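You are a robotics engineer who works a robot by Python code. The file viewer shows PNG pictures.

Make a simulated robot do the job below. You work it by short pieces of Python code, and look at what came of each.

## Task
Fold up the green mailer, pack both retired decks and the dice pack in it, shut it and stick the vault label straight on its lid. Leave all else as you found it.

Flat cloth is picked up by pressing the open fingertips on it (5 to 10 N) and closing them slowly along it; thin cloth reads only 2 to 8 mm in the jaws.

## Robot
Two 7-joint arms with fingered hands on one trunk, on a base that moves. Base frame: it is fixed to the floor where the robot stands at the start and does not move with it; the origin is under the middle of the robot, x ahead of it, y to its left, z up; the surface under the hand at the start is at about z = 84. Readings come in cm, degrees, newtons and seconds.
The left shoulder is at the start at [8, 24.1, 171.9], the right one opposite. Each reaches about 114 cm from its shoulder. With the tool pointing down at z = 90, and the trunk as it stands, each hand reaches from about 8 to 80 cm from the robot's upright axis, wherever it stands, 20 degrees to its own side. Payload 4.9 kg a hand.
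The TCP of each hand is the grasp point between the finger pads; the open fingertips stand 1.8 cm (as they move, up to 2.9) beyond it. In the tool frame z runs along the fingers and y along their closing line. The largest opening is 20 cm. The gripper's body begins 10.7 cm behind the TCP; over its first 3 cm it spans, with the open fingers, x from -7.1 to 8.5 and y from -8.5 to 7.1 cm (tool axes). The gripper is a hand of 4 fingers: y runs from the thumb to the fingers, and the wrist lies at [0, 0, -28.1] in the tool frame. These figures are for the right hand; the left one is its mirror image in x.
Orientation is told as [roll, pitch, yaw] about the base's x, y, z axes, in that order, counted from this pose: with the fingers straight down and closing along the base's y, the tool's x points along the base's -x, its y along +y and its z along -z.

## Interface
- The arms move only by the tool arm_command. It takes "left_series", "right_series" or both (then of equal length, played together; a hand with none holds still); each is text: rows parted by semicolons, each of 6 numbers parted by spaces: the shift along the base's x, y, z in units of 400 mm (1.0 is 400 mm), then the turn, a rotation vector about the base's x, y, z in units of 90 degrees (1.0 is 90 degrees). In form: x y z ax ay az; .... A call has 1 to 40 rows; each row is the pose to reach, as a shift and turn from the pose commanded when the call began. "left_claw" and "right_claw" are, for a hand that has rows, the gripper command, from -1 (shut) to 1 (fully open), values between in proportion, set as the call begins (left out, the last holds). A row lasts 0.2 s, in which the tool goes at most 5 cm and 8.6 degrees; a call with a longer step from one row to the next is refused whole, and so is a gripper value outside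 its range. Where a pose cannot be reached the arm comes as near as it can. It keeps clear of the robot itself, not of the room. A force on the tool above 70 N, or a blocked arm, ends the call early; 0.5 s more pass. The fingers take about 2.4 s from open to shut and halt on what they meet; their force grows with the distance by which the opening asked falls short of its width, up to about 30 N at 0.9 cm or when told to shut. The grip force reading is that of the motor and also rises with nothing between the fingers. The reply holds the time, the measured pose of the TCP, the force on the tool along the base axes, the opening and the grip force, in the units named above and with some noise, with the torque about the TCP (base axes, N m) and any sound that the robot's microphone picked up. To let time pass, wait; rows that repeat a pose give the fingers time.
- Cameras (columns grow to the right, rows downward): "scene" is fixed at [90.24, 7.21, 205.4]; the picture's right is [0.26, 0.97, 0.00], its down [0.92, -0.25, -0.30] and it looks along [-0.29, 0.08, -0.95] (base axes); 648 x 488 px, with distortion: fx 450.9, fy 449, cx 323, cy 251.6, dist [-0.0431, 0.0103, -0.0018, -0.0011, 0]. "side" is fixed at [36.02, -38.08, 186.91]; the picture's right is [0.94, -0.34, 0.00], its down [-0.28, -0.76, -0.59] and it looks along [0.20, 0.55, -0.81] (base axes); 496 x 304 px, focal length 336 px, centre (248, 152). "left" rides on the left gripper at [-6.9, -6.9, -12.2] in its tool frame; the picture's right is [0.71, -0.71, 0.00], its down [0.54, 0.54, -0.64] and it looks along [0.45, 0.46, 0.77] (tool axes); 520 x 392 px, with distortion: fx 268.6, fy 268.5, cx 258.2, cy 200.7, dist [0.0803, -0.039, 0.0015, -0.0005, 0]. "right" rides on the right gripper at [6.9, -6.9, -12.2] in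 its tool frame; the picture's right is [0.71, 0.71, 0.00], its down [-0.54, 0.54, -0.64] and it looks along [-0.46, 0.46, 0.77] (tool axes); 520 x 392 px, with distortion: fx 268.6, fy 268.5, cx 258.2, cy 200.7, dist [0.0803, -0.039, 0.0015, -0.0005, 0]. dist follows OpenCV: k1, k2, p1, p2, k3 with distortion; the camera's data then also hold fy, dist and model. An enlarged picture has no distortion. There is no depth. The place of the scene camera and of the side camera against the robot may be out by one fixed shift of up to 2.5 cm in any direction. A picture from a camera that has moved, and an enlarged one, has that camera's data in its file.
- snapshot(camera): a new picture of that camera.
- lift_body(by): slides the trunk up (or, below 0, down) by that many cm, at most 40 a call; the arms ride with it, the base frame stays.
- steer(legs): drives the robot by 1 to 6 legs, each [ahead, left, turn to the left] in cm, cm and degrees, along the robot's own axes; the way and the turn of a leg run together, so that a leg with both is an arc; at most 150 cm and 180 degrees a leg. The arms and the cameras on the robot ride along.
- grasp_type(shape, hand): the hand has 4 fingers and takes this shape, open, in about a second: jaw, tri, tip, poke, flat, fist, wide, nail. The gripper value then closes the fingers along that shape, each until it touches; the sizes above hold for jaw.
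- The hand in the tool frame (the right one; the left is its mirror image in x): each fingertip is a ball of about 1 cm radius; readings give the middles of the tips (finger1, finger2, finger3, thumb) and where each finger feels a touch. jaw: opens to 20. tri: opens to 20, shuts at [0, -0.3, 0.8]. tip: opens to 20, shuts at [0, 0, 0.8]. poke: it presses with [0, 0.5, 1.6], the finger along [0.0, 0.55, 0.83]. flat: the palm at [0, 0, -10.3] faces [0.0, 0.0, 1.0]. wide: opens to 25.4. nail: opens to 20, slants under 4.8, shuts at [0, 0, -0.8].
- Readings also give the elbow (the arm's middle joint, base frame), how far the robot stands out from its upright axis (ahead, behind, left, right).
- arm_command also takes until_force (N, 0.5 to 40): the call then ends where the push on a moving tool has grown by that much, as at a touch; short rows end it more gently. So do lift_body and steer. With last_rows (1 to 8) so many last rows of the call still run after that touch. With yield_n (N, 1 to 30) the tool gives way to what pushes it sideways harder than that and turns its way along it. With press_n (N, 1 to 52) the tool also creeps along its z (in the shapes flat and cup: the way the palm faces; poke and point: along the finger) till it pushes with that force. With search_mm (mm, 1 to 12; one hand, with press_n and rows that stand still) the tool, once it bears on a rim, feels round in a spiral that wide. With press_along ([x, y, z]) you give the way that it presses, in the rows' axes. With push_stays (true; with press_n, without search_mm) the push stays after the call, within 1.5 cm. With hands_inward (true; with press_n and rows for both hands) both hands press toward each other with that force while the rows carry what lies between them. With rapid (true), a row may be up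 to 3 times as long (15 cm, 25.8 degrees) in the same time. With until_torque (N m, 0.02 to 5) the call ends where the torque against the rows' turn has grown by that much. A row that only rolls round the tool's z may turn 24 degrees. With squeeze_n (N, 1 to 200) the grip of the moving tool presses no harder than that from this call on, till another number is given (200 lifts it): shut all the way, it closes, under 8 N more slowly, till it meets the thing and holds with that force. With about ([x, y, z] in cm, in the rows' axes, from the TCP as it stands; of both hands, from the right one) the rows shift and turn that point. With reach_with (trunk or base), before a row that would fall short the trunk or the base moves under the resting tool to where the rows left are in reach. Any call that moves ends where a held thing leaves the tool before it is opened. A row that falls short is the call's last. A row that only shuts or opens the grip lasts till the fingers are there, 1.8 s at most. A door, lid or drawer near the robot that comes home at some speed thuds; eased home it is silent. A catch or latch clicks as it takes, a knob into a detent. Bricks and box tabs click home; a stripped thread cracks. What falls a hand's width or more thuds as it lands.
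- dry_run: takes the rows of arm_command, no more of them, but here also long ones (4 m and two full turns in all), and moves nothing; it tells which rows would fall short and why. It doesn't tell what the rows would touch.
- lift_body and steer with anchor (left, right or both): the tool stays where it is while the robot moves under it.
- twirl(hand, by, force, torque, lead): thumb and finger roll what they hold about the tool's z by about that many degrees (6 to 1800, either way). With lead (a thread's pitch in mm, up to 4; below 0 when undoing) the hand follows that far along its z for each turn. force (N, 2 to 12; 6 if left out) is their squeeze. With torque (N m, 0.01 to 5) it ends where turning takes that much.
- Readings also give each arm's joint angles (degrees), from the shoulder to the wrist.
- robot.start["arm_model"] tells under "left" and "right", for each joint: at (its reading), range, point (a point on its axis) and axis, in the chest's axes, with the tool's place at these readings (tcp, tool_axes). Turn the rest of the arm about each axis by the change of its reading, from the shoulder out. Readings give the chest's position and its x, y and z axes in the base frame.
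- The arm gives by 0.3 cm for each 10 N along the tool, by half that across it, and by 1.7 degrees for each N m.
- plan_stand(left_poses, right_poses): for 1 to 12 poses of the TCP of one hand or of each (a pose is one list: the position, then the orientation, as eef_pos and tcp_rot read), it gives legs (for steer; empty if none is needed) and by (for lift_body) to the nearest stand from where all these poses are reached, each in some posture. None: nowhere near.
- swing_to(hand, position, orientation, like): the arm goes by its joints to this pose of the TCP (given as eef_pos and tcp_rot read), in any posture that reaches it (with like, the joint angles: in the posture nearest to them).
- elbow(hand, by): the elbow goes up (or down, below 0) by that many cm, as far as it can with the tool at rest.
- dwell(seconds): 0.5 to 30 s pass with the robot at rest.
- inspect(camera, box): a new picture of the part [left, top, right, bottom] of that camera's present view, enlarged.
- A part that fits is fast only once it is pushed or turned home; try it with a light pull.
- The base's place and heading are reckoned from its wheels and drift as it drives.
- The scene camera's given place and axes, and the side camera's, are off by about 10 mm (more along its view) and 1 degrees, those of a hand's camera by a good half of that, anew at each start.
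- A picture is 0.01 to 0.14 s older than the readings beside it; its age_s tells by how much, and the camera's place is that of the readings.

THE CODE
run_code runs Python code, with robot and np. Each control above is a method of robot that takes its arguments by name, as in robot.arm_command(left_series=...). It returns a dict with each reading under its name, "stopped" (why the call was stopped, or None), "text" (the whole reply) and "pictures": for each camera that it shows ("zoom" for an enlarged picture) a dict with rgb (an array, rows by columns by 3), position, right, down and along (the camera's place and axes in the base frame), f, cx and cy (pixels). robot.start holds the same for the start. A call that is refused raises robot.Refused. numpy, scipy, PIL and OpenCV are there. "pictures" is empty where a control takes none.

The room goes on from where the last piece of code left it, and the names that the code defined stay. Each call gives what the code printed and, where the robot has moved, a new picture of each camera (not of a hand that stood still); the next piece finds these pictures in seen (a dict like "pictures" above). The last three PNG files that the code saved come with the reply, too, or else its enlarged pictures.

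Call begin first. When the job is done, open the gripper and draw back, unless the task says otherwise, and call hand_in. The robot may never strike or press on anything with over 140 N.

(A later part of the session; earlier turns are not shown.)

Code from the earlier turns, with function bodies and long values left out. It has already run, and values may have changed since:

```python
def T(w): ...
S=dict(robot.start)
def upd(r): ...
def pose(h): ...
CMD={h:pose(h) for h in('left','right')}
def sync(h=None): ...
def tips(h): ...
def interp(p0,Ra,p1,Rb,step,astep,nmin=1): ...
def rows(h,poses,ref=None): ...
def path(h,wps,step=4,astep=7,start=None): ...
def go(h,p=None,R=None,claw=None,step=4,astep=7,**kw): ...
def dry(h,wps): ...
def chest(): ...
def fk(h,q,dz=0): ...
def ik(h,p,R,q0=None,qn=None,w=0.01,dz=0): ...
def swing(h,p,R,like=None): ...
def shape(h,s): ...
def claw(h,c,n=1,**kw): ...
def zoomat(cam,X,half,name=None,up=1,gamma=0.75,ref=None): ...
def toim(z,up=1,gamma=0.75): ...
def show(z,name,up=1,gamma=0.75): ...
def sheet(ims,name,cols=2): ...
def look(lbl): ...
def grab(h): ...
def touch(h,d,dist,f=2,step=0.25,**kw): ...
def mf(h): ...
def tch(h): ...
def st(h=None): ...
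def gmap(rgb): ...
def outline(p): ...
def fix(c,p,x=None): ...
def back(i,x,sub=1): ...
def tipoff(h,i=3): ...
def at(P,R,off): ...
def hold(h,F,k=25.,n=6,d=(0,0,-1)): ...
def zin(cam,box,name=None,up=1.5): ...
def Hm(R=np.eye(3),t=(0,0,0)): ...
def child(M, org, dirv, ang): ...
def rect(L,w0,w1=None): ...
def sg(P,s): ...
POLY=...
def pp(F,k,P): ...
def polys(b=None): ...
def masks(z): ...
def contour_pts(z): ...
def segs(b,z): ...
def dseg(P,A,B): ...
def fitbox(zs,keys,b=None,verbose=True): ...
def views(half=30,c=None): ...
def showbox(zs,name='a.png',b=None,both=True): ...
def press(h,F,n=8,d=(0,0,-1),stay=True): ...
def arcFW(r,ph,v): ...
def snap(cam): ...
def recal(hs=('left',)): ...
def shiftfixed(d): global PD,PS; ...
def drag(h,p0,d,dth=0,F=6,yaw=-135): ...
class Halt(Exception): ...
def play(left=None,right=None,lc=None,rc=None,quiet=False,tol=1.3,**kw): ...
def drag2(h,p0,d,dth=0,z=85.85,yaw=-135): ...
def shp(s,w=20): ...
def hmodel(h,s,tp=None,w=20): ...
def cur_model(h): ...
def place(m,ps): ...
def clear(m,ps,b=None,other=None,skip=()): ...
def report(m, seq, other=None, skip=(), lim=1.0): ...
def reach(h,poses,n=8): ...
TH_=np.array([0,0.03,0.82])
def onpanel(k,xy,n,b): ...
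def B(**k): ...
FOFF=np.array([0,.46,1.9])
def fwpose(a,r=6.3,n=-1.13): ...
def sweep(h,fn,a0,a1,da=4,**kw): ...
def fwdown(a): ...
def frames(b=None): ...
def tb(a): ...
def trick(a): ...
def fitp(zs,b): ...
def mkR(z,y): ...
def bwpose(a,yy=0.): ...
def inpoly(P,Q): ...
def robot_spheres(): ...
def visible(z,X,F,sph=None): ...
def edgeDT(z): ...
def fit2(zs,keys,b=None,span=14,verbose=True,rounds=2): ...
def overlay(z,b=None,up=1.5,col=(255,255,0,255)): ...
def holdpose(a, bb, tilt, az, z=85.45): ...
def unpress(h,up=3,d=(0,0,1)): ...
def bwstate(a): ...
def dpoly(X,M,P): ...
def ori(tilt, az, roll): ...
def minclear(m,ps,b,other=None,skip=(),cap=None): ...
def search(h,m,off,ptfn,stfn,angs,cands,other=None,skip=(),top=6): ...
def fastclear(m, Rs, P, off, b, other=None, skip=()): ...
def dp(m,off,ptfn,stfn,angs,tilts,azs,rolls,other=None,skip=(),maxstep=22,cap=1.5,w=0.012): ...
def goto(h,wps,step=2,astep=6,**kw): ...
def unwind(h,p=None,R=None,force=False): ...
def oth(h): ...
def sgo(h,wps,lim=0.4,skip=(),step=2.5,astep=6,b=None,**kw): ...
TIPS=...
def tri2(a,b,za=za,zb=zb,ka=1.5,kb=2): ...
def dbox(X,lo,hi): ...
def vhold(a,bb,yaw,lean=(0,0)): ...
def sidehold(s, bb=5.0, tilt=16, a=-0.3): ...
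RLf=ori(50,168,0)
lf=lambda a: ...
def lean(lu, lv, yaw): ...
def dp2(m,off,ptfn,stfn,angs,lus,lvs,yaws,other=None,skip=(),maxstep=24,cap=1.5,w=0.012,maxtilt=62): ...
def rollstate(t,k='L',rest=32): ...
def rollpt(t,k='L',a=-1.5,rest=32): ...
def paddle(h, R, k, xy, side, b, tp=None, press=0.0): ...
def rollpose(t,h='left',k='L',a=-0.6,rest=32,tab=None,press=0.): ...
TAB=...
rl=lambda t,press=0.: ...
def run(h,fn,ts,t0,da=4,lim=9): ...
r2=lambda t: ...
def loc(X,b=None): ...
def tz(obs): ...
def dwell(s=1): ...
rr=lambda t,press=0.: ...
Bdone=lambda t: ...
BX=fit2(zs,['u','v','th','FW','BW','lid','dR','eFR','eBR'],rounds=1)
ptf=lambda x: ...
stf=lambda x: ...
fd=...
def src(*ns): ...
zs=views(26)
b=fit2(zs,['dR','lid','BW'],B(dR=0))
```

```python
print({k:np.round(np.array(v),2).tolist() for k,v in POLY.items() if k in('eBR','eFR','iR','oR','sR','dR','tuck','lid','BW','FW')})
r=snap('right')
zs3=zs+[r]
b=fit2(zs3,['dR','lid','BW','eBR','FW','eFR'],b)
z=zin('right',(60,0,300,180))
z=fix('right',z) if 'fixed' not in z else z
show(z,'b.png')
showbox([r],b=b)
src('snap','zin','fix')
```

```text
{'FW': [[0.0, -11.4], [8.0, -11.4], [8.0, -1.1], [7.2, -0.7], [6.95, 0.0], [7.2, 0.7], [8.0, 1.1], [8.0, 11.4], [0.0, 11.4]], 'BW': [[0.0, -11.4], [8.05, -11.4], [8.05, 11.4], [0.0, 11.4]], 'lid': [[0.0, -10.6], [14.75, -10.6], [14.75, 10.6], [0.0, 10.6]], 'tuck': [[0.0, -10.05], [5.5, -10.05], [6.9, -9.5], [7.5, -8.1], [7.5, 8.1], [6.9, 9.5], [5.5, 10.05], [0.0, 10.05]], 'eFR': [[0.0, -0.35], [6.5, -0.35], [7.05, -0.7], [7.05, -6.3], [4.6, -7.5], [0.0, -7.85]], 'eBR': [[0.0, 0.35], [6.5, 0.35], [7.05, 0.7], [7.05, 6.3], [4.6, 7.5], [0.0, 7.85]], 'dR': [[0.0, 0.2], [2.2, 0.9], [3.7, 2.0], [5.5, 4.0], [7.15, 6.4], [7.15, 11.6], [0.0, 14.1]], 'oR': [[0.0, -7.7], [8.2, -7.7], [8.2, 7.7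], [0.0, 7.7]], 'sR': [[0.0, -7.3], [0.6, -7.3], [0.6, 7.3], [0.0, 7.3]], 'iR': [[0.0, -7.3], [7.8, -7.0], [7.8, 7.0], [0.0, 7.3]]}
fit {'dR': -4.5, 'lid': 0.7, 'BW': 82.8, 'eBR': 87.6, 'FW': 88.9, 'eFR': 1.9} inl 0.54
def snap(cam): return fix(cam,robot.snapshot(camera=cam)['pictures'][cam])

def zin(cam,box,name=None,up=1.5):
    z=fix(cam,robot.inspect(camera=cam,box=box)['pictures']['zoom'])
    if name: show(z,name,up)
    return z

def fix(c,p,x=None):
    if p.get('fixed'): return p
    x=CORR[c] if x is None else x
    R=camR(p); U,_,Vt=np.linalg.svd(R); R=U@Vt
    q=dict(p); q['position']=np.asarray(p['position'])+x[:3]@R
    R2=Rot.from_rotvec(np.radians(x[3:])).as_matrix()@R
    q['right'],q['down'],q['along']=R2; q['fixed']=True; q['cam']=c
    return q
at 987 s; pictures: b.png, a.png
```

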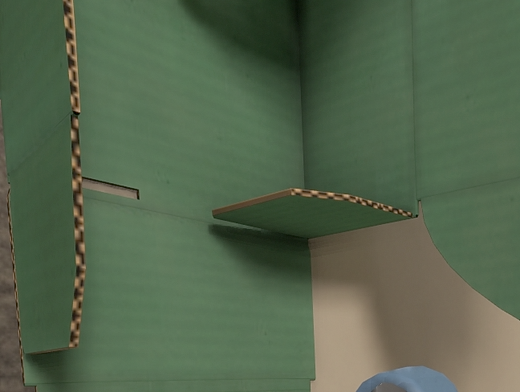

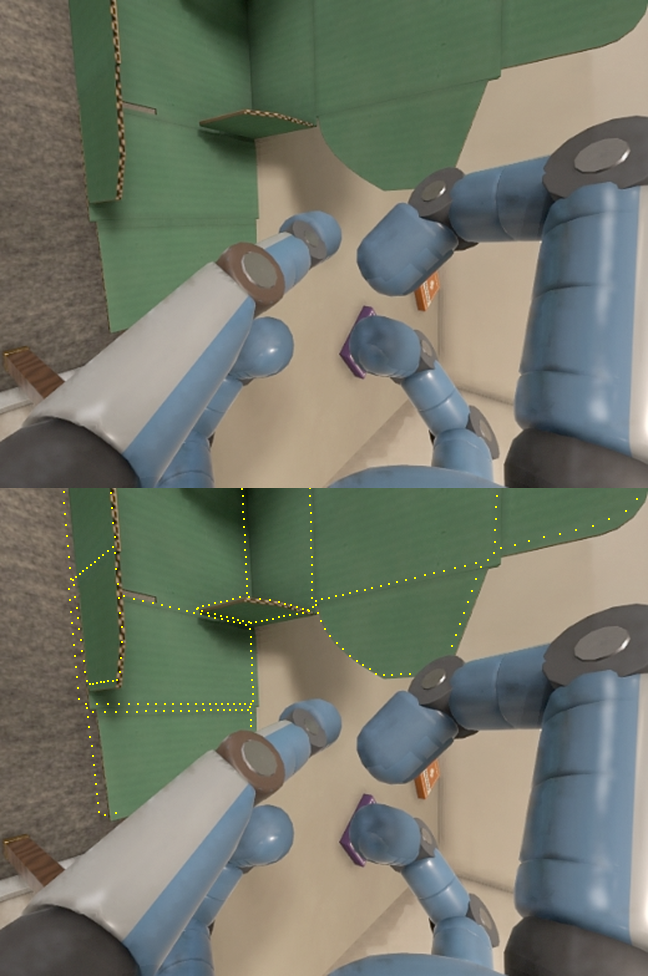

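```python
BX.update(dR=-4.5,lid=0.7,BW=82.8,eBR=88,FW=88.3,eFR=0)
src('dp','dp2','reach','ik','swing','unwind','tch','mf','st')
print(S['right_joints'] if 'right_joints' in S else [k for k in S])
```

```text
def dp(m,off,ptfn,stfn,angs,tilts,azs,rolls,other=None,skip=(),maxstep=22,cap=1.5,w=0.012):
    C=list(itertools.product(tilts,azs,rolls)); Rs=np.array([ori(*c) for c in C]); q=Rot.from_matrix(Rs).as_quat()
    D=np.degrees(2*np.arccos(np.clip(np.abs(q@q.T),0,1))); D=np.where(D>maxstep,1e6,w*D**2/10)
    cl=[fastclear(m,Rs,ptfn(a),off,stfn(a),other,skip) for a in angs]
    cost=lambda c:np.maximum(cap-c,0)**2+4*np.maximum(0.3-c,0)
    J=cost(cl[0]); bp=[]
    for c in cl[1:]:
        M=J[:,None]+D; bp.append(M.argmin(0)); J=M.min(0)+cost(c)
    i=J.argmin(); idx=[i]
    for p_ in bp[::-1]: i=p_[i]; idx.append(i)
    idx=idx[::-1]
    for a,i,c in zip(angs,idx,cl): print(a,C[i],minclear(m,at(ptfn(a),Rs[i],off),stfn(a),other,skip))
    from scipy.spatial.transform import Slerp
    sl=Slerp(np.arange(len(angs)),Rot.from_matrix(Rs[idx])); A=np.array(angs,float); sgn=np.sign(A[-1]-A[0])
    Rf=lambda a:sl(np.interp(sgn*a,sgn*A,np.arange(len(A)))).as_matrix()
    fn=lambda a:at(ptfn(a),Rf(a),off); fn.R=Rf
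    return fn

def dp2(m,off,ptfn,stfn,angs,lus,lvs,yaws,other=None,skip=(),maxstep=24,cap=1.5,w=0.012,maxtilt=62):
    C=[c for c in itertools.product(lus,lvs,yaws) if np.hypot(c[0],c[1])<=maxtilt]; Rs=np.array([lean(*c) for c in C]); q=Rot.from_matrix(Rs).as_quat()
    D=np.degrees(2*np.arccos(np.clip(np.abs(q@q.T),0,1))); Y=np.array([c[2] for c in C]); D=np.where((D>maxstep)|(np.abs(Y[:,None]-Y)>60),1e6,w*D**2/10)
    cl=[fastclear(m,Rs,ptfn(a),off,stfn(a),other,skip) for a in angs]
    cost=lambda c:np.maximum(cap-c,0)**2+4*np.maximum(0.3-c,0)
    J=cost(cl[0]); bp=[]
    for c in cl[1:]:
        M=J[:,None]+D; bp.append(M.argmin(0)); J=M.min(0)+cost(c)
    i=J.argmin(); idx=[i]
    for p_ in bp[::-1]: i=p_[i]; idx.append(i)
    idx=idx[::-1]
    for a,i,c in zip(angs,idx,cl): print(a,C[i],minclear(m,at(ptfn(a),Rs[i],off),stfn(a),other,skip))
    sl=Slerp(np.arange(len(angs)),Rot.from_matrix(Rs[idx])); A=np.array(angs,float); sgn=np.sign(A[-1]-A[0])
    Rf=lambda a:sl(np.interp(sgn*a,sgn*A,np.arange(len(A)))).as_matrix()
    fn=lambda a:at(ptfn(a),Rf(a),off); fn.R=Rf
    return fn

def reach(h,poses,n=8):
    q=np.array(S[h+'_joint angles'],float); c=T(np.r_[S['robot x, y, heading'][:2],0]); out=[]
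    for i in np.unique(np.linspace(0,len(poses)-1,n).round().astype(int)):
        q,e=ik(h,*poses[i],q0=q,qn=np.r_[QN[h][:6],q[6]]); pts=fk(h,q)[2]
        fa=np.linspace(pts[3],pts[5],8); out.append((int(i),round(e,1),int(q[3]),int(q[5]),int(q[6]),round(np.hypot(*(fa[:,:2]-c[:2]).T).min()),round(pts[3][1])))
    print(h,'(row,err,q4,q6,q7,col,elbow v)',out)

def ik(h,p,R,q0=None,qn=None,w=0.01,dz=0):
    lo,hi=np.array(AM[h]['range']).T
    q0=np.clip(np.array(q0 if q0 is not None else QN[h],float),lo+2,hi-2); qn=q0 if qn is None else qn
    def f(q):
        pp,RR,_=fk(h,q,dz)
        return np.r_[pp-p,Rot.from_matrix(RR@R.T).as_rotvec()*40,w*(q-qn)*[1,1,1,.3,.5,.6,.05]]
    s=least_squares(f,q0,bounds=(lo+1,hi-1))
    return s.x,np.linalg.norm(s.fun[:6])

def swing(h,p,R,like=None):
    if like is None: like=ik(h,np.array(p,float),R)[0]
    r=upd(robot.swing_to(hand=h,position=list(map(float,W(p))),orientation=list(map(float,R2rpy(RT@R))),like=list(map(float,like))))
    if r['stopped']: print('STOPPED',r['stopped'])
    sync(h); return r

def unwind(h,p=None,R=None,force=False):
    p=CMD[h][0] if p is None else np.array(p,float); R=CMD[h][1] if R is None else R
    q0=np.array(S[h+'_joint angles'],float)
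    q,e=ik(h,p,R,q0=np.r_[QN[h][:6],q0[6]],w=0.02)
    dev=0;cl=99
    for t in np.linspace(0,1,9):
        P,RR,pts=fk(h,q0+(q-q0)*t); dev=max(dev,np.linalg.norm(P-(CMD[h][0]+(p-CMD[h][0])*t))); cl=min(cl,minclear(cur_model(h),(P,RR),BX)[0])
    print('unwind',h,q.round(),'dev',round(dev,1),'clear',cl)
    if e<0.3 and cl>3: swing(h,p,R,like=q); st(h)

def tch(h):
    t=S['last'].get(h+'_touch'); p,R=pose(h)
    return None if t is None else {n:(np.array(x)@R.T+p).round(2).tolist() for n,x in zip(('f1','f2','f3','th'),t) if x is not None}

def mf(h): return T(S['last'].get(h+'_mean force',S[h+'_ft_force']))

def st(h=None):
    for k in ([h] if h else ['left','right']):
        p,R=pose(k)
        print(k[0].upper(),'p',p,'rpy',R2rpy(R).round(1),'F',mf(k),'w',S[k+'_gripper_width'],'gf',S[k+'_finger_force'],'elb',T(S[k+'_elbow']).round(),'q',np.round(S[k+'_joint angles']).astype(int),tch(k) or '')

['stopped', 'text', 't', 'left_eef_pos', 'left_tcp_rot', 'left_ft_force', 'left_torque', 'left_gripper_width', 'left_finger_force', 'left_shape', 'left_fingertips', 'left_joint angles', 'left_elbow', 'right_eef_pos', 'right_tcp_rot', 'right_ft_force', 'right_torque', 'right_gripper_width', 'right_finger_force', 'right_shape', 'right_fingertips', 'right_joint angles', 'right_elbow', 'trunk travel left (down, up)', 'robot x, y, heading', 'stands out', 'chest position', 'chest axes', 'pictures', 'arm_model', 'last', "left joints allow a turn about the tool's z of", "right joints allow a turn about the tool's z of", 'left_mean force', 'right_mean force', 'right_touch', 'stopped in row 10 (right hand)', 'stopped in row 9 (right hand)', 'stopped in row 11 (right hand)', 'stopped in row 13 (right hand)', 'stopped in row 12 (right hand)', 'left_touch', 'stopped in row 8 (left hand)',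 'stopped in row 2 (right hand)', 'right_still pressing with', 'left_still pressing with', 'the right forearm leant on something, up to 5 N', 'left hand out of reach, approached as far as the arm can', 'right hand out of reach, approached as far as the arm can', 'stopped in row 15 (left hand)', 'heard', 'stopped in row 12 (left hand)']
at 987 s; pictures: none, as the robot has not moved
```

```python
stf=lambda a:B(eFR=a)
ptf=lambda a:onpanel('eFR',(5.5,-3.4),-1.13,stf(a))
m=cur_model('right'); o=oth('right')
angs=[-25,0,20,40,60,80,100,115,131]
stf2=lambda a:B(eFR=max(a,0))
fe=dp(m,TH_,ptf,stf2,angs,[35,42,50,56,62,68],[-150,-140,-130,-120,-110,-100,-90,-80,-70],[-30,-15,0,15,30],other=o,skip=[('eFR','thT')],cap=1.5)
reach('right',[fe(a) for a in angs],9)
for a in angs: print(a,{k:v for k,v in clear(m,fe(a),stf2(a),o,[('eFR','thT')]).items() if v[0]<2.5 or k=='wall'})
```

```text
-25 (56, -150, -30) (2.8, 'eFR', 'thd')
0 (56, -150, -30) (0.5, 'eFR', 'thd')
20 (56, -150, -30) (0.7, 'eFR', 'thd')
40 (56, -140, -30) (0.8, 'eFR', 'thd')
60 (56, -130, -30) (0.8, 'eFR', 'thd')
80 (56, -120, -30) (0.8, 'eFR', 'thd')
100 (56, -110, -30) (0.8, 'eFR', 'thd')
115 (50, -110, -30) (0.6, 'eFR', 'f2d')
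131 (42, -90, -30) (0.5, 'eFR', 'f2T')
right (row,err,q4,q6,q7,col,elbow v) [(0, np.float64(0.0), 93, -41, -120, 19, -43), (1, np.float64(0.0), 92, -41, -118, 19, -44), (2, np.float64(0.0), 91, -41, -116, 20, -44), (3, np.float64(0.0), 87, -52, -121, 20, -46), (4, np.float64(0.0), 82, -60, -124, 22, -48), (5, np.float64(0.0), 77, -68, -128, 25, -49), (6, np.float64(0.0), 72, -74, -132, 27, -51), (7, np.float64(0.0), 77, -72, -125, 26, -50), (8, np.float64(0.0), 73, -83, -130, 30, -51)]
-25 {'wall': (26.7, 'wrist')}
0 {'eFR': (0.5, 'thd'), 'oR': (2.3, 'thT'), 'wall': (25.7, 'wrist')}
20 {'eFR': (0.7, 'thd'), 'oR': (2.2, 'thT'), 'wall': (25.6, 'wrist')}
40 {'eFR': (0.8, 'thd'), 'oR': (2.3, 'thT'), 'wall': (22.7, 'wrist')}
60 {'FW': (2.4, 'f2d'), 'eFR': (0.8, 'thd'), 'oR': (2.3, 'thT'), 'wall': (21.0, 'wrist')}
80 {'FW': (2.3, 'f2d'), 'eFR': (0.8, 'thd'), 'oR': (2.4, 'thT'), 'wall': (20.2, 'wrist')}
100 {'base': (2.4, 'thT'), 'FW': (2.2, 'f2d'), 'eFR': (0.8, 'thd'), 'eBR': (1.7, 'thT'), 'oR': (2.4, 'f1d'), 'iR': (2.2, 'cam'), 'wall': (20.3, 'wrist')}
115 {'base': (2.4, 'thT'), 'FW': (0.9, 'f1d'), 'eFR': (0.6, 'f2d'), 'eBR': (0.6, 'f3d'), 'wall': (23.5, 'wrist')}
131 {'base': (2.4, 'thT'), 'FW': (1.1, 'f1d'), 'eFR': (0.5, 'f2T'), 'eBR': (0.7, 'f3T'), 'wall': (26.4, 'wrist')}
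at 987 s; pictures: none, as the robot has not moved
```

```python
fe=dp(m,TH_,ptf,stf2,angs,[35,42,50,56,62],[-132,-122,-112,-102,-92,-82,-72],[-45,-30,-15,0,15],other=o,skip=[('eFR','thT')],cap=1.5)
reach('right',[fe(a) for a in angs],9)
p,R=fe(-25)
print(p)
sgo('right',[(np.array([33,-47,100.]),None),(np.array([p[0]-1,p[1],96.]),R),fe(-25)])
st('right')
```

```text
-25 (56, -132, 0) (2.7, 'eFR', 'thd')
0 (56, -132, 0) (0.5, 'eFR', 'thd')
20 (56, -132, 0) (0.7, 'eFR', 'thd')
40 (56, -132, -15) (0.8, 'eFR', 'thd')
60 (56, -122, -15) (0.8, 'eFR', 'thd')
80 (56, -112, -15) (0.8, 'eFR', 'thd')
100 (56, -112, -30) (0.8, 'eFR', 'thd')
115 (50, -112, -30) (0.5, 'eFR', 'f2T')
131 (42, -92, -30) (0.5, 'eFR', 'f2T')
right (row,err,q4,q6,q7,col,elbow v) [(0, np.float64(0.0), 89, -62, -99, 20, -45), (1, np.float64(0.0), 87, -62, -98, 20, -46), (2, np.float64(0.0), 86, -62, -96, 21, -46), (3, np.float64(0.0), 84, -60, -110, 21, -47), (4, np.float64(0.0), 79, -68, -114, 24, -49), (5, np.float64(0.0), 73, -74, -118, 27, -50), (6, np.float64(0.0), 73, -72, -131, 27, -50), (7, np.float64(0.0), 78, -70, -124, 26, -50), (8, np.float64(0.0), 74, -82, -128, 29, -51)]
[ 32.57 -41.49  87.86]
R p [ 32.38 -41.5   87.73] rpy [ 56.4   0.3 -41.8] F [-0.22 -0.23  0.2 ] w 0.0 gf 0.0 elb [ -8. -33. 124.] q [  72  -27  -23   90   46  -81 -113]
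at 992 s; pictures: scene, right, side
```

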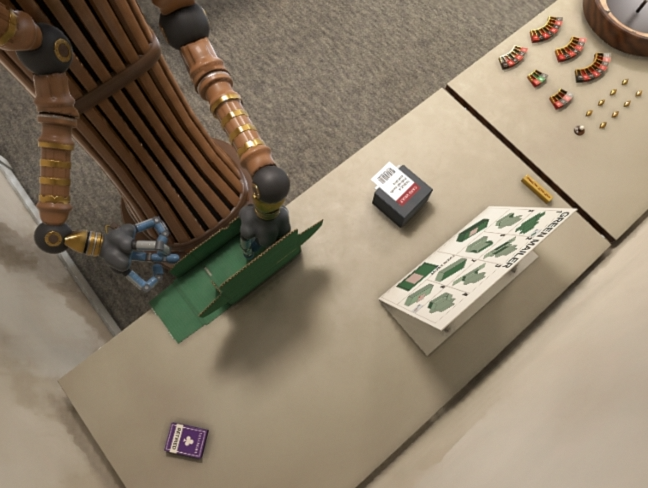

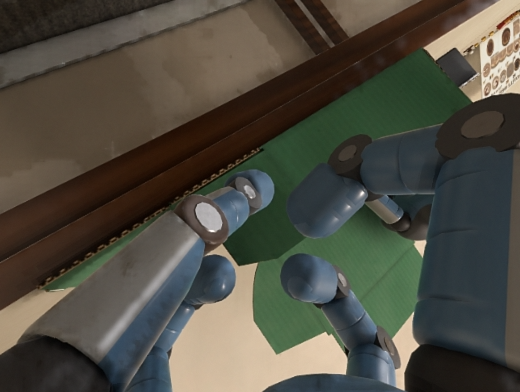

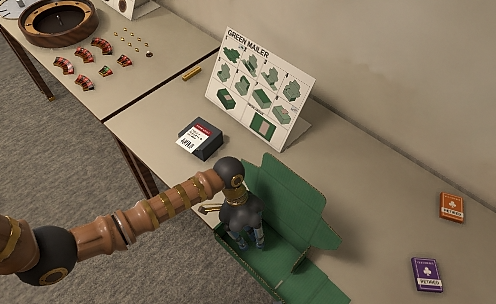

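```python
c=T(np.r_[S['robot x, y, heading'][:2],0]); print(c,S['robot x, y, heading'],T(S['chest position']),S['stands out'])
q=np.array(S['right_joint angles'],float); pts=fk('right',q)[2]; print(np.round(pts,1)); print(T(S['right_elbow']))
print(S['text'])
```

```text
[-13.33 -25.52   0.  ] [-1.3, -28.76, 25.0] [-12.79 -25.7  165.98] [64.7, 30.0, 34.9, 39.2]
[[ -5.5 -50.1 177. ]
 [ -5.4 -50.  166. ]
 [ -7.2 -44.3 154. ]
 [ -8.8 -33.6 124.3]
 [ -1.1 -40.6 115.1]
 [ 16.4 -59.2 103.5]
 [ 20.3 -54.8  99.6]]
[ -8.26 -33.37 124.4 ]
t: 992.1
left_eef_pos: [49.22, -0.22, 87.12]
left_tcp_rot: [15.4, 0.5, -156.4]
left_ft_force: [0.1, 2.6, 20.7]
left_still pressing with: 20
left_torque: [0.12, -0.39, -0.01]
left_gripper_width: 0.01
left_finger_force: 0.1
left_shape: flat
left_fingertips: [[-3.21, 0.7, 1.98], [0.14, 3.47, 1.83], [3.08, 0.34, 1.96], [-0.05, 2.6, -0.93]]
left_touch: [[-3.7, 0.27, 2.95], -, [3.59, -0.26, 2.91], -]
left_joint angles: [-34.2, 8.3, 24.2, 77.1, 11.9, -82.0, -82.8]
left_elbow: [6.35, -3.52, 122.06]
right_eef_pos: [46.89, -23.93, 87.73]
right_tcp_rot: [56.4, 0.3, -16.8]
right_ft_force: [-0.1, -0.3, 0.2]
right_torque: [0.0, -0.03, -0.02]
right_gripper_width: 0.0
right_finger_force: 0.0
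right_shape: poke
right_fingertips: [[3.37, 0.03, -3.83], [0.01, 3.42, -3.93], [-3.36, 0.0, -3.84], [0.02, 0.0, 0.85]]
right_joint angles: [72.5, -26.6, -23.3, 89.7, 45.9, -80.6, -112.9]
right_elbow: [6.62, -33.73, 124.4]
right joints allow a turn about the tool's z of: [300.0, -40.0]
trunk travel left (down, up): [-67.8, 16.2]
robot x, y, heading: [-1.3, -28.76, 25.0]
stands out: [64.7, 30.0, 34.9, 39.2]
chest position: [-0.73, -28.7, 165.98]
chest axes: [[0.9068, 0.4215, -0.0014], [-0.4215, 0.9068, 0.0001], [0.0013, 0.0006, 1.0]]
at 992 s; pictures: none, as the robot has not moved
```

```python
r=upd(robot.elbow(hand='right',by=3)); sync('right'); st('right')
t=run('right',fe,[0,20,40,60,80,100,112],-25,da=4,lim=6)
st()
zs=views(22); b=fit2(zs,['eFR','FW','eBR'],B(eFR=t)); showbox(zs,b=b)
```

```text
R p [ 32.45 -41.45  87.79] rpy [ 56.1   0.4 -42. ] F [-0.72  0.11  0.4 ] w 0.0 gf 0.1 elb [  2. -28. 127.] q [ 102  -35  -31   90   30  -92 -127] 
0 [0.11 0.04 0.21] 0.24 None [-0.85  2.61 20.94]
20 [-0.73 -0.22  0.03] 0.77 {'th': [38.26, -41.86, 86.82]} [ 1.04  1.02 17.74]
40 [-0.52 -0.66  0.16] 0.86 {'th': [40.09, -41.19, 86.9]} [ 3.64  0.8  21.43]
60 [-0.27 -0.62  0.07] 0.68 {'th': [41.05, -39.6, 87.62]} [ 3.53  0.4  21.03]
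80 [ 0.04 -0.81  0.24] 0.85 {'th': [41.75, -37.99, 87.26]} [-0.23  1.39 19.12]
100 [ 0.04 -0.97 -0.57] 1.13 {'th': [42.18, -35.99, 87.66]} [-4.94  0.74 21.06]
112 [ 0.12 -0.83 -0.37] 0.92 {'th': [41.75, -34.89, 87.68]} [-4.46  0.81 19.44]
L p [ 44.17 -21.18  86.99] rpy [ 15.4  -0.5 178.5] F [-4.46  0.81 19.44] w 0.01 gf 0.1 elb [  4.  -6. 122.] q [-34   8  24  77  12 -83 -83] {'f1': [40.58, -21.88, 84.14], 'f3': [48.38, -21.78, 84.21]}
R p [ 41.84 -36.27  88.09] rpy [ 47.1 -23.3  -2. ] F [ 0.12 -0.83 -0.37] w 0.0 gf 0.0 elb [ -3. -44. 122.] q [  79  -10  -56   79   44  -78 -133] {'th': [41.75, -34.89, 87.68]}
fit {'eFR': 112.7, 'FW': 89.0, 'eBR': 87.8} inl 0.72
at 1010 s; pictures: scene, right, side, a.png
```

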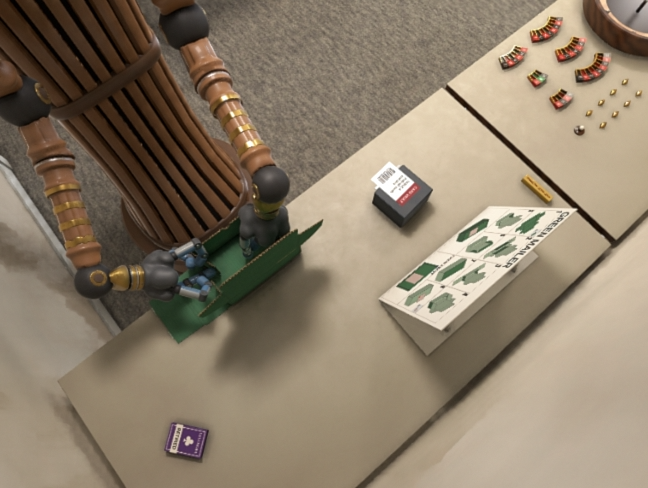

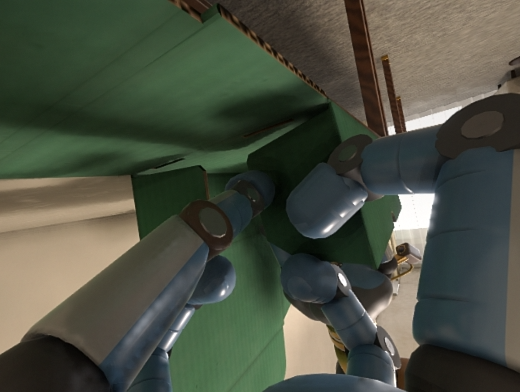

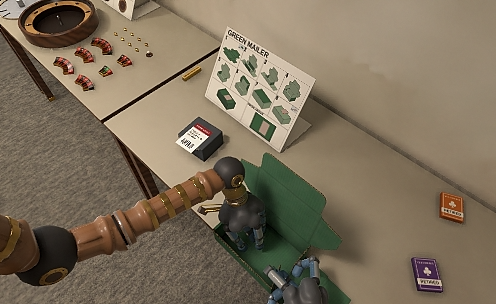

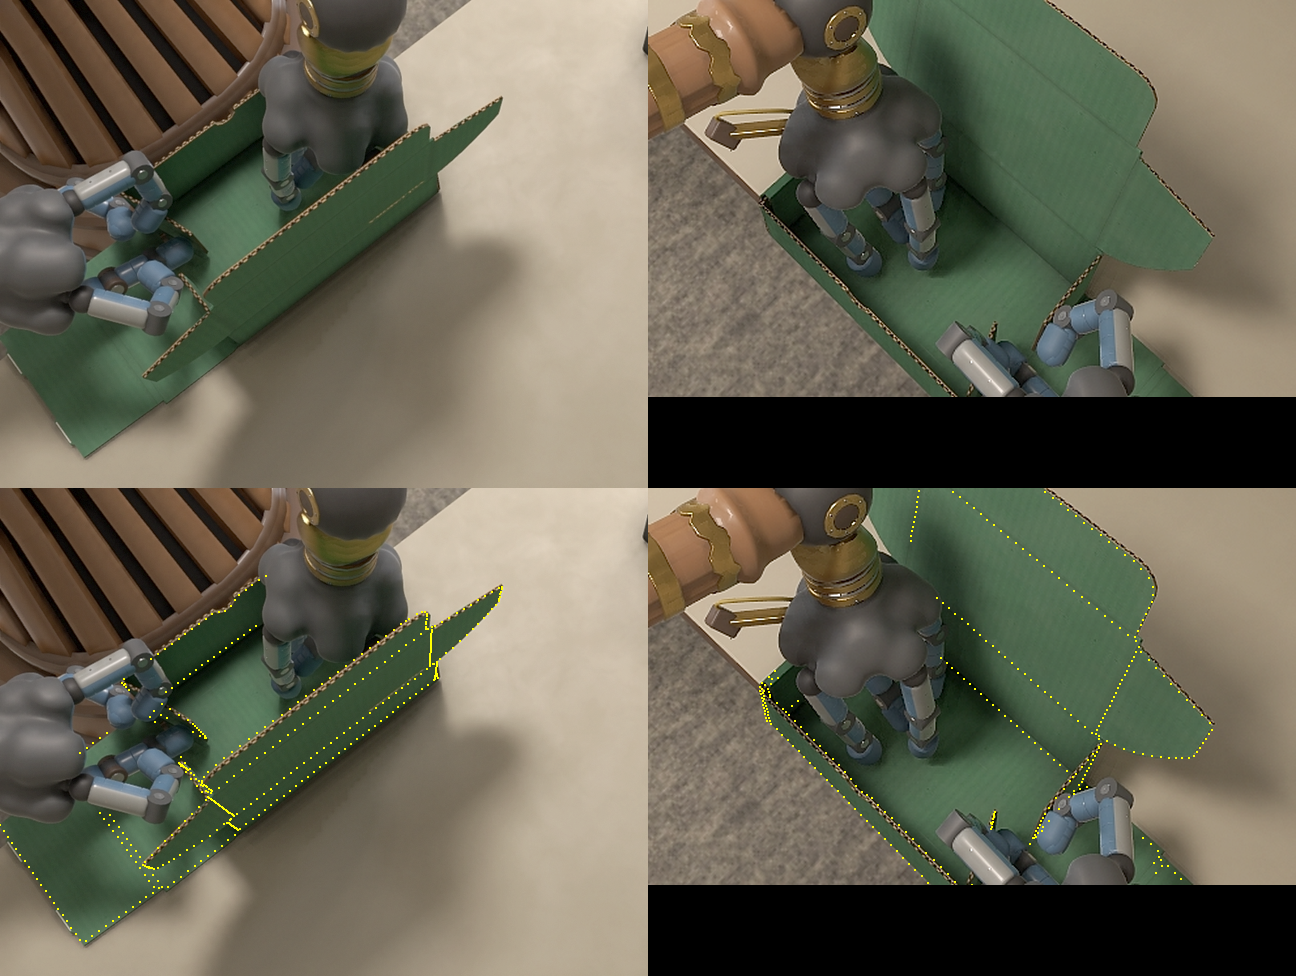

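```python
t=run('right',fe,[122,131],112,da=3,lim=5)
zs=views(22); b=fit2(zs,['eFR','FW','eBR'],B(eFR=t))
sweep('right',fe,t,70,da=5)
p,R=CMD['right']; go('right',p+[0,-5,2],step=2); go('right',p+[-2,-10,10],step=2.5)
zs=views(22)+[snap('right')]; b=fit2(zs,['eFR','FW','eBR','BW'],B(eFR=90)); showbox(zs[:2],b=b)
```

```text
122 [-0.23 -1.49  0.41] 1.56 {'f3': [47.2, -35.91, 91.79], 'th': [41.43, -33.92, 87.59]} [-0.62  3.24 18.92]
131 [ 0.74 -0.28  0.2 ] 0.82 {'th': [41.06, -33.26, 87.61]} [ 1.08  3.73 20.53]
fit {'eFR': 130.1, 'FW': 88.8, 'eBR': 71.1} inl 0.73
fit {'eFR': 93.4, 'FW': 88.5, 'eBR': 82.0, 'BW': 82.8} inl 0.63
at 1020 s; pictures: scene, right, left, side, a.png
```

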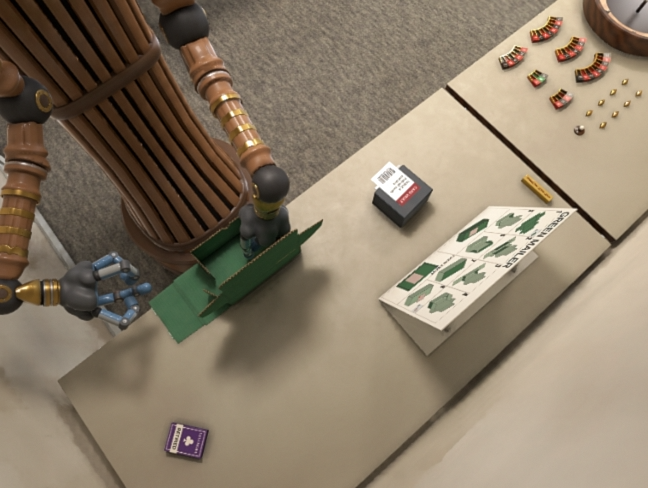

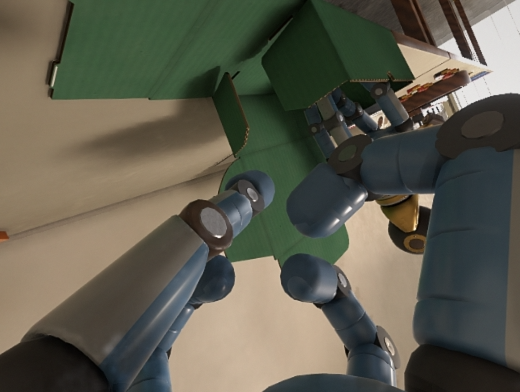

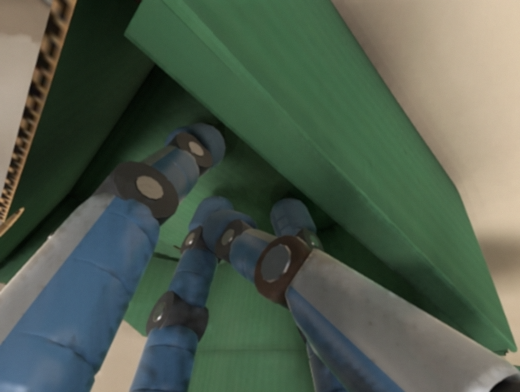

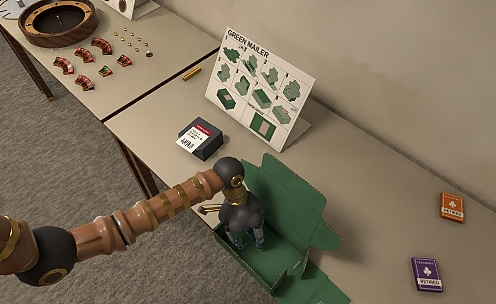

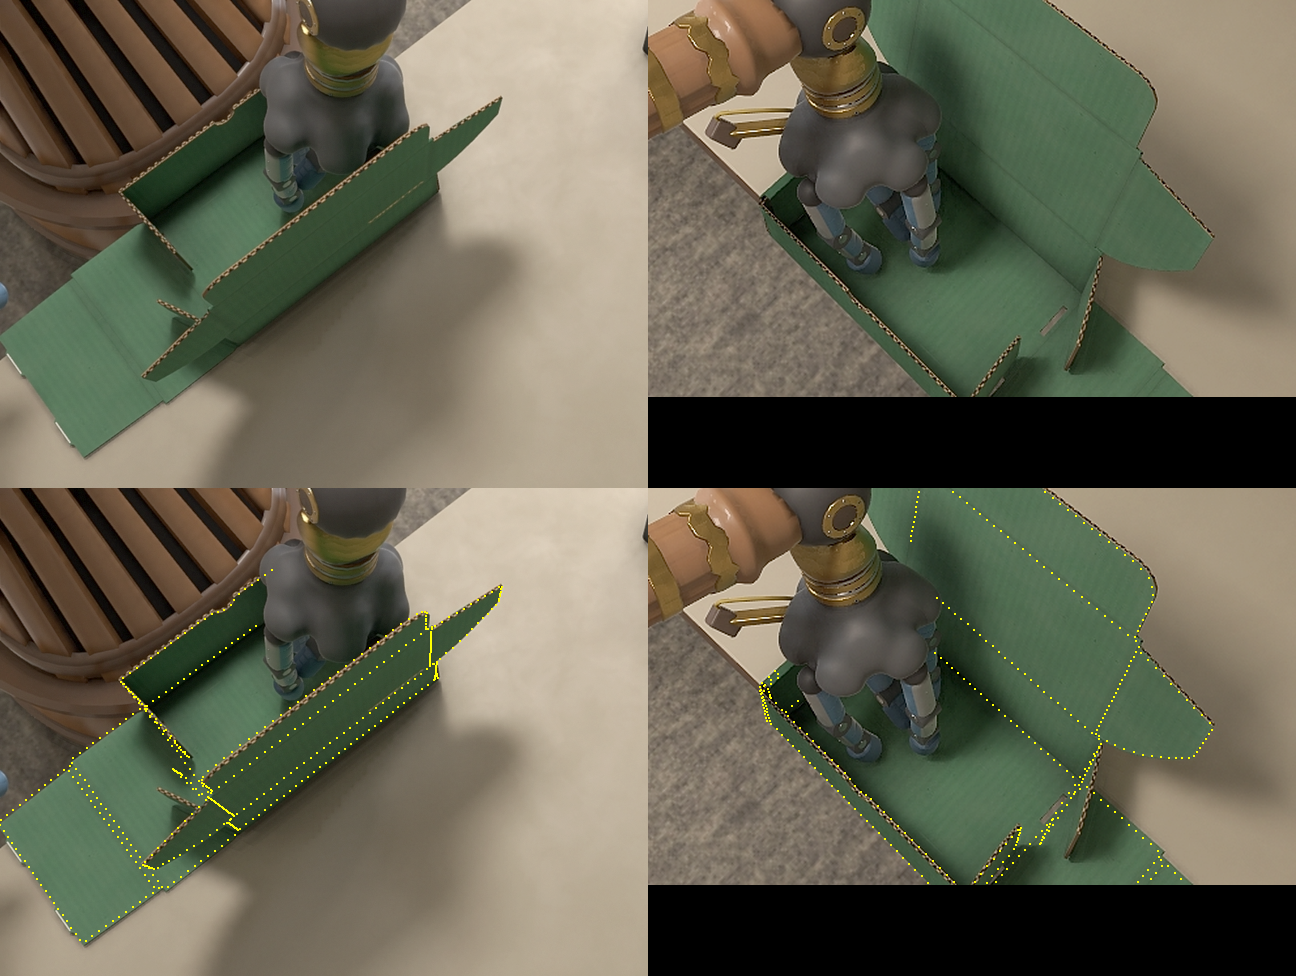

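```python
b=fit2(zs,['eBR','eFR','FW'],B(eFR=93.4,eBR=65)); BX.update(eBR=b['eBR'],eFR=b['eFR'],FW=b['FW'])
showbox(zs[:2],b=b,both=False)
stb=lambda a:B(eBR=a)
ptb=lambda a:onpanel('eBR',(5.3,4.6),-1.13,stb(a))
m=cur_model('right'); o=oth('right')
angs=[45,62,80,95,108,120,130]
stb2=lambda a:B(eBR=max(a,BX['eBR']))
fb=dp(m,TH_,ptb,stb2,angs,[25,35,42,50,56,62,70],[-140,-125,-110,-100,-90,-80,-70,-55],[-60,-45,-30,-15,0,15,30,45,60],other=o,skip=[('eBR','thT')],cap=1.6)
reach('right',[fb(a) for a in angs],9)
for a in angs: print(a,{k:v for k,v in clear(m,fb(a),stb2(a),o,[('eBR','thT')]).items() if v[0]<2.5})
```

```text
fit {'eBR': 63.2, 'eFR': 93.4, 'FW': 88.5} inl 0.65
45 (70, -90, 15) (1.6, 'dR', 'f2m')
62 (62, -90, 15) (0.8, 'eBR', 'thd')
80 (62, -90, 15) (0.8, 'eBR', 'thd')
95 (62, -90, 15) (0.8, 'eBR', 'thd')
108 (62, -90, 30) (0.8, 'eBR', 'thd')
120 (62, -100, 30) (0.8, 'eBR', 'thd')
130 (62, -100, 30) (0.8, 'eBR', 'thd')
right (row,err,q4,q6,q7,col,elbow v) [(0, np.float64(1.6), 11, -87, -121, 49, -59), (1, np.float64(0.0), 37, -88, -107, 42, -56), (2, np.float64(0.0), 41, -88, -105, 40, -56), (3, np.float64(0.0), 44, -88, -104, 39, -55), (4, np.float64(0.0), 44, -87, -88, 39, -54), (5, np.float64(0.0), 55, -80, -81, 34, -53), (6, np.float64(0.0), 55, -79, -80, 34, -53)]
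45 {'eBR': (2.2, 'thd'), 'dR': (1.6, 'f2m')}
62 {'eBR': (0.8, 'thd'), 'dR': (2.3, 'f2m')}
80 {'eBR': (0.8, 'thd')}
95 {'eFR': (2.4, 'thT'), 'eBR': (0.8, 'thd')}
108 {'lid': (2.1, 'f2m'), 'eFR': (2.0, 'thd'), 'eBR': (0.8, 'thd'), 'dR': (1.0, 'f2m')}
120 {'lid': (2.0, 'f2m'), 'eFR': (1.1, 'f1d'), 'eBR': (0.8, 'thd'), 'dR': (1.2, 'f2m')}
130 {'BW': (2.2, 'f3d'), 'lid': (1.2, 'f2m'), 'eFR': (1.2, 'f1d'), 'eBR': (0.8, 'thd'), 'dR': (0.8, 'f2m')}
at 1020 s; pictures: a.png
```

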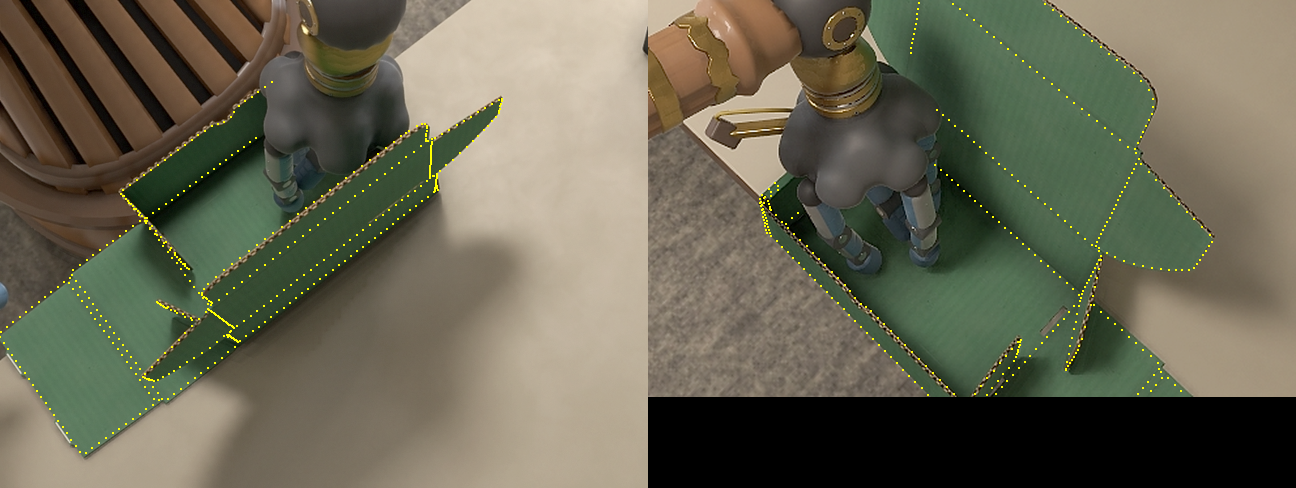

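```python
angs=[48,62,80,95,108,120,130]
fb=dp(m,TH_,ptb,stb2,angs,[56,62],[-105,-100,-95,-90],[15,22,30,38],other=o,skip=[('eBR','thT')],cap=1.6)
reach('right',[fb(a) for a in angs],9)
p,R=fb(48)
sgo('right',[(p+[-3,-5,3],R),fb(48)])
t=run('right',fb,[70,95,110,120,129],48,da=4,lim=4)
zs=views(22); b=fit2(zs,['eFR','FW','eBR'],B(eBR=t)); showbox(zs,b=b)
```

```text
48 (62, -90, 15) (1.4, 'dR', 'f2m')
62 (62, -90, 15) (0.8, 'eBR', 'thd')
80 (62, -90, 15) (0.8, 'eBR', 'thd')
95 (62, -90, 22) (0.8, 'eBR', 'thd')
108 (62, -90, 30) (0.8, 'eBR', 'thd')
120 (62, -95, 30) (0.8, 'eBR', 'thd')
130 (62, -100, 30) (0.8, 'eBR', 'thd')
right (row,err,q4,q6,q7,col,elbow v) [(0, np.float64(0.0), 31, -88, -110, 44, -57), (1, np.float64(0.0), 37, -88, -107, 42, -56), (2, np.float64(0.0), 41, -88, -105, 40, -56), (3, np.float64(0.0), 44, -88, -97, 39, -55), (4, np.float64(0.0), 44, -87, -88, 39, -54), (5, np.float64(0.0), 50, -83, -84, 36, -54), (6, np.float64(0.0), 55, -79, -80, 34, -53)]
70 [ 0.24 -0.25  0.2 ] 0.4 None [-0.49  2.4  19.12]
95 [-0.36 -0.4  -0.16] 0.57 {'th': [46.37, -36.46, 89.12]} [-2.04  2.03 20.05]
110 [-0.35 -0.45 -0.46] 0.74 {'th': [47.32, -35.21, 88.74]} [-2.69  2.4  20.8 ]
120 [-0.06 -0.26  0.15] 0.3 {'th': [47.75, -34.33, 88.48]} [-3.86  2.56 20.72]
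129 [-0.34 -0.65 -0.06] 0.73 {'th': [47.96, -33.74, 88.52]} [-0.9   0.67 17.44]
fit {'eFR': 95.8, 'FW': 88.8, 'eBR': 127.5} inl 0.72
at 1034 s; pictures: scene, right, side, a.png
```

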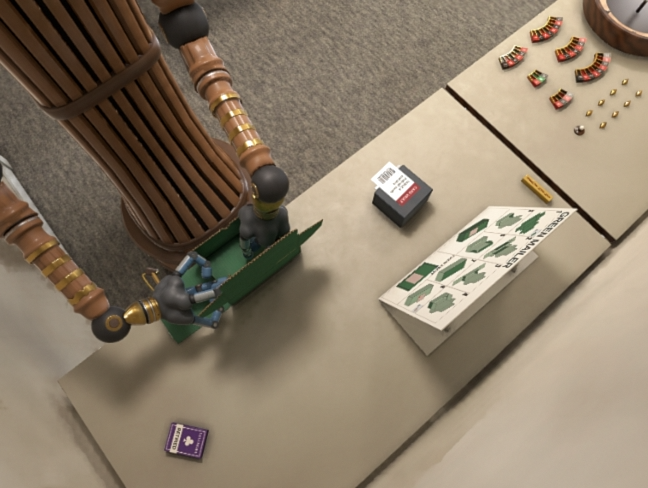

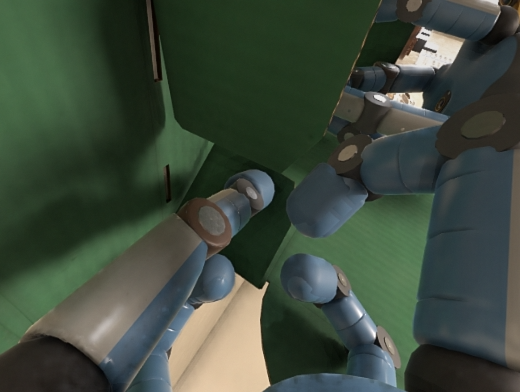

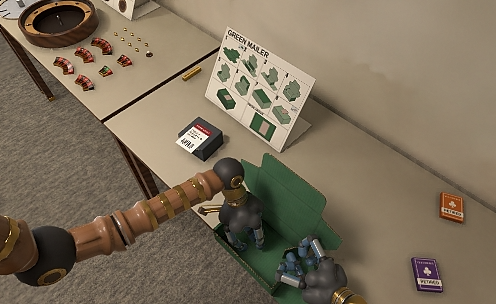

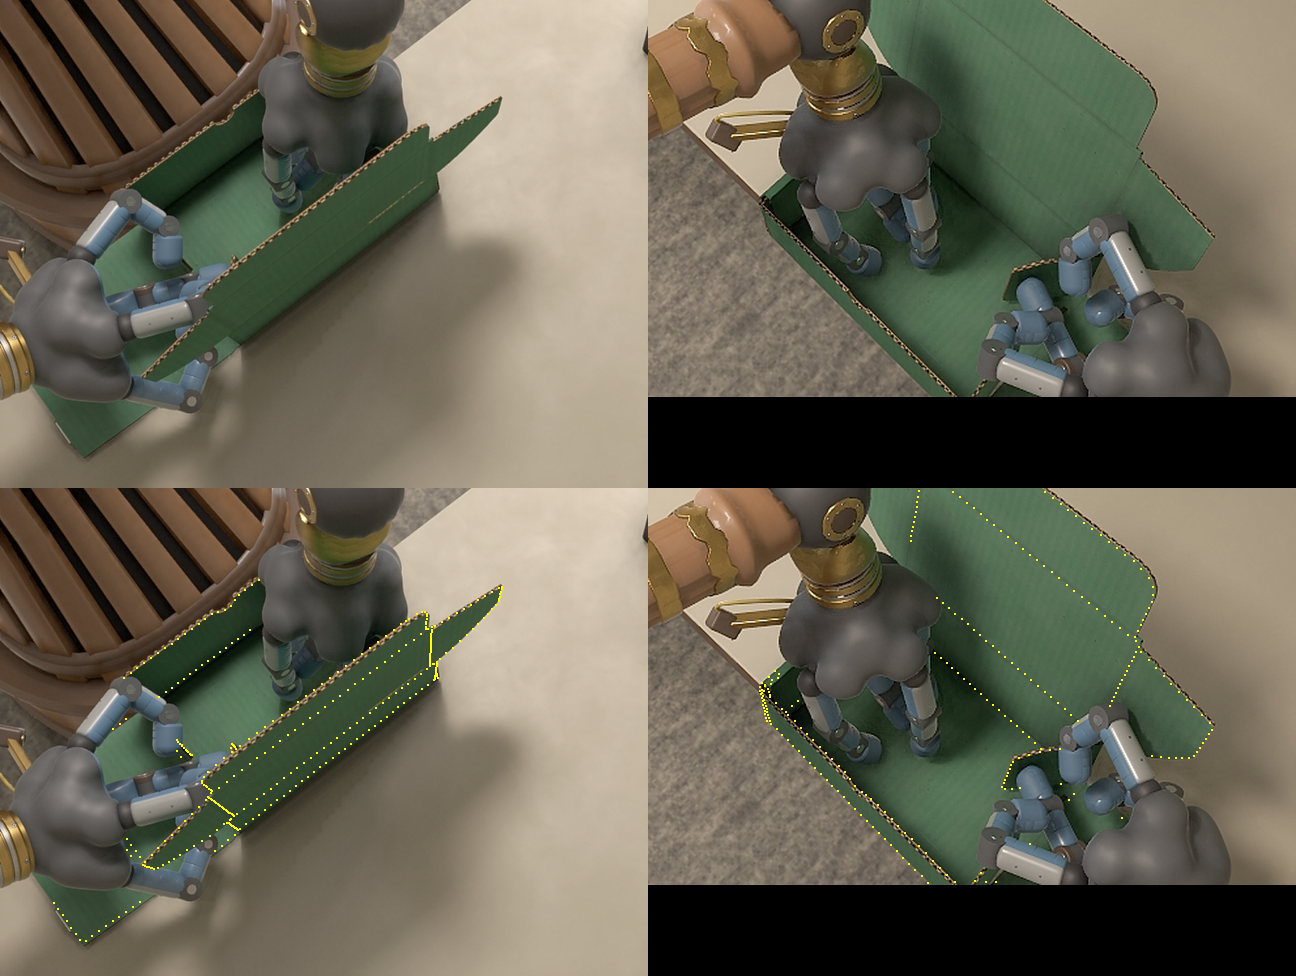

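```python
sweep('right',fb,t,60,da=5)
p,R=CMD['right']; go('right',p+[-4,-6,4],step=2)
zs=views(22); b=fit2(zs,['eFR','FW','eBR','BW','dR','u','v','th'],B(eBR=88)); showbox(zs,b=b)
print(b)
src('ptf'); print(RLf, TAB); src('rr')
```

```text
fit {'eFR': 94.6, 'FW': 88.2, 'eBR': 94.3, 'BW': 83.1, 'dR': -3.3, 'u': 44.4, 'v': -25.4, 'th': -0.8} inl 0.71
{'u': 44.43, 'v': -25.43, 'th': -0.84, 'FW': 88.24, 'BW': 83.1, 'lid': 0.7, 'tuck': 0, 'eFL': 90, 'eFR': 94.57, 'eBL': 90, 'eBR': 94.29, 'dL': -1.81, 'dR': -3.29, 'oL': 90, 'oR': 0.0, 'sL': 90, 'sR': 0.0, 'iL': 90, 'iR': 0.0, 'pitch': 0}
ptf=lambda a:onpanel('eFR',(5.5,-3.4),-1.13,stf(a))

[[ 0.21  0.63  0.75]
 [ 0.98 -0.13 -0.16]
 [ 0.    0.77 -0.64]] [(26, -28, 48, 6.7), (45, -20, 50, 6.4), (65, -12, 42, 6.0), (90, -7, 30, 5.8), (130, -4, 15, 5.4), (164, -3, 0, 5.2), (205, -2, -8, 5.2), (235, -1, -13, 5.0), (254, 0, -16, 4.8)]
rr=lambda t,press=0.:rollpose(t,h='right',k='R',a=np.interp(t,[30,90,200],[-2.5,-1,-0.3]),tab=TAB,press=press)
at 1039 s; pictures: scene, right, left, side, a.png
```

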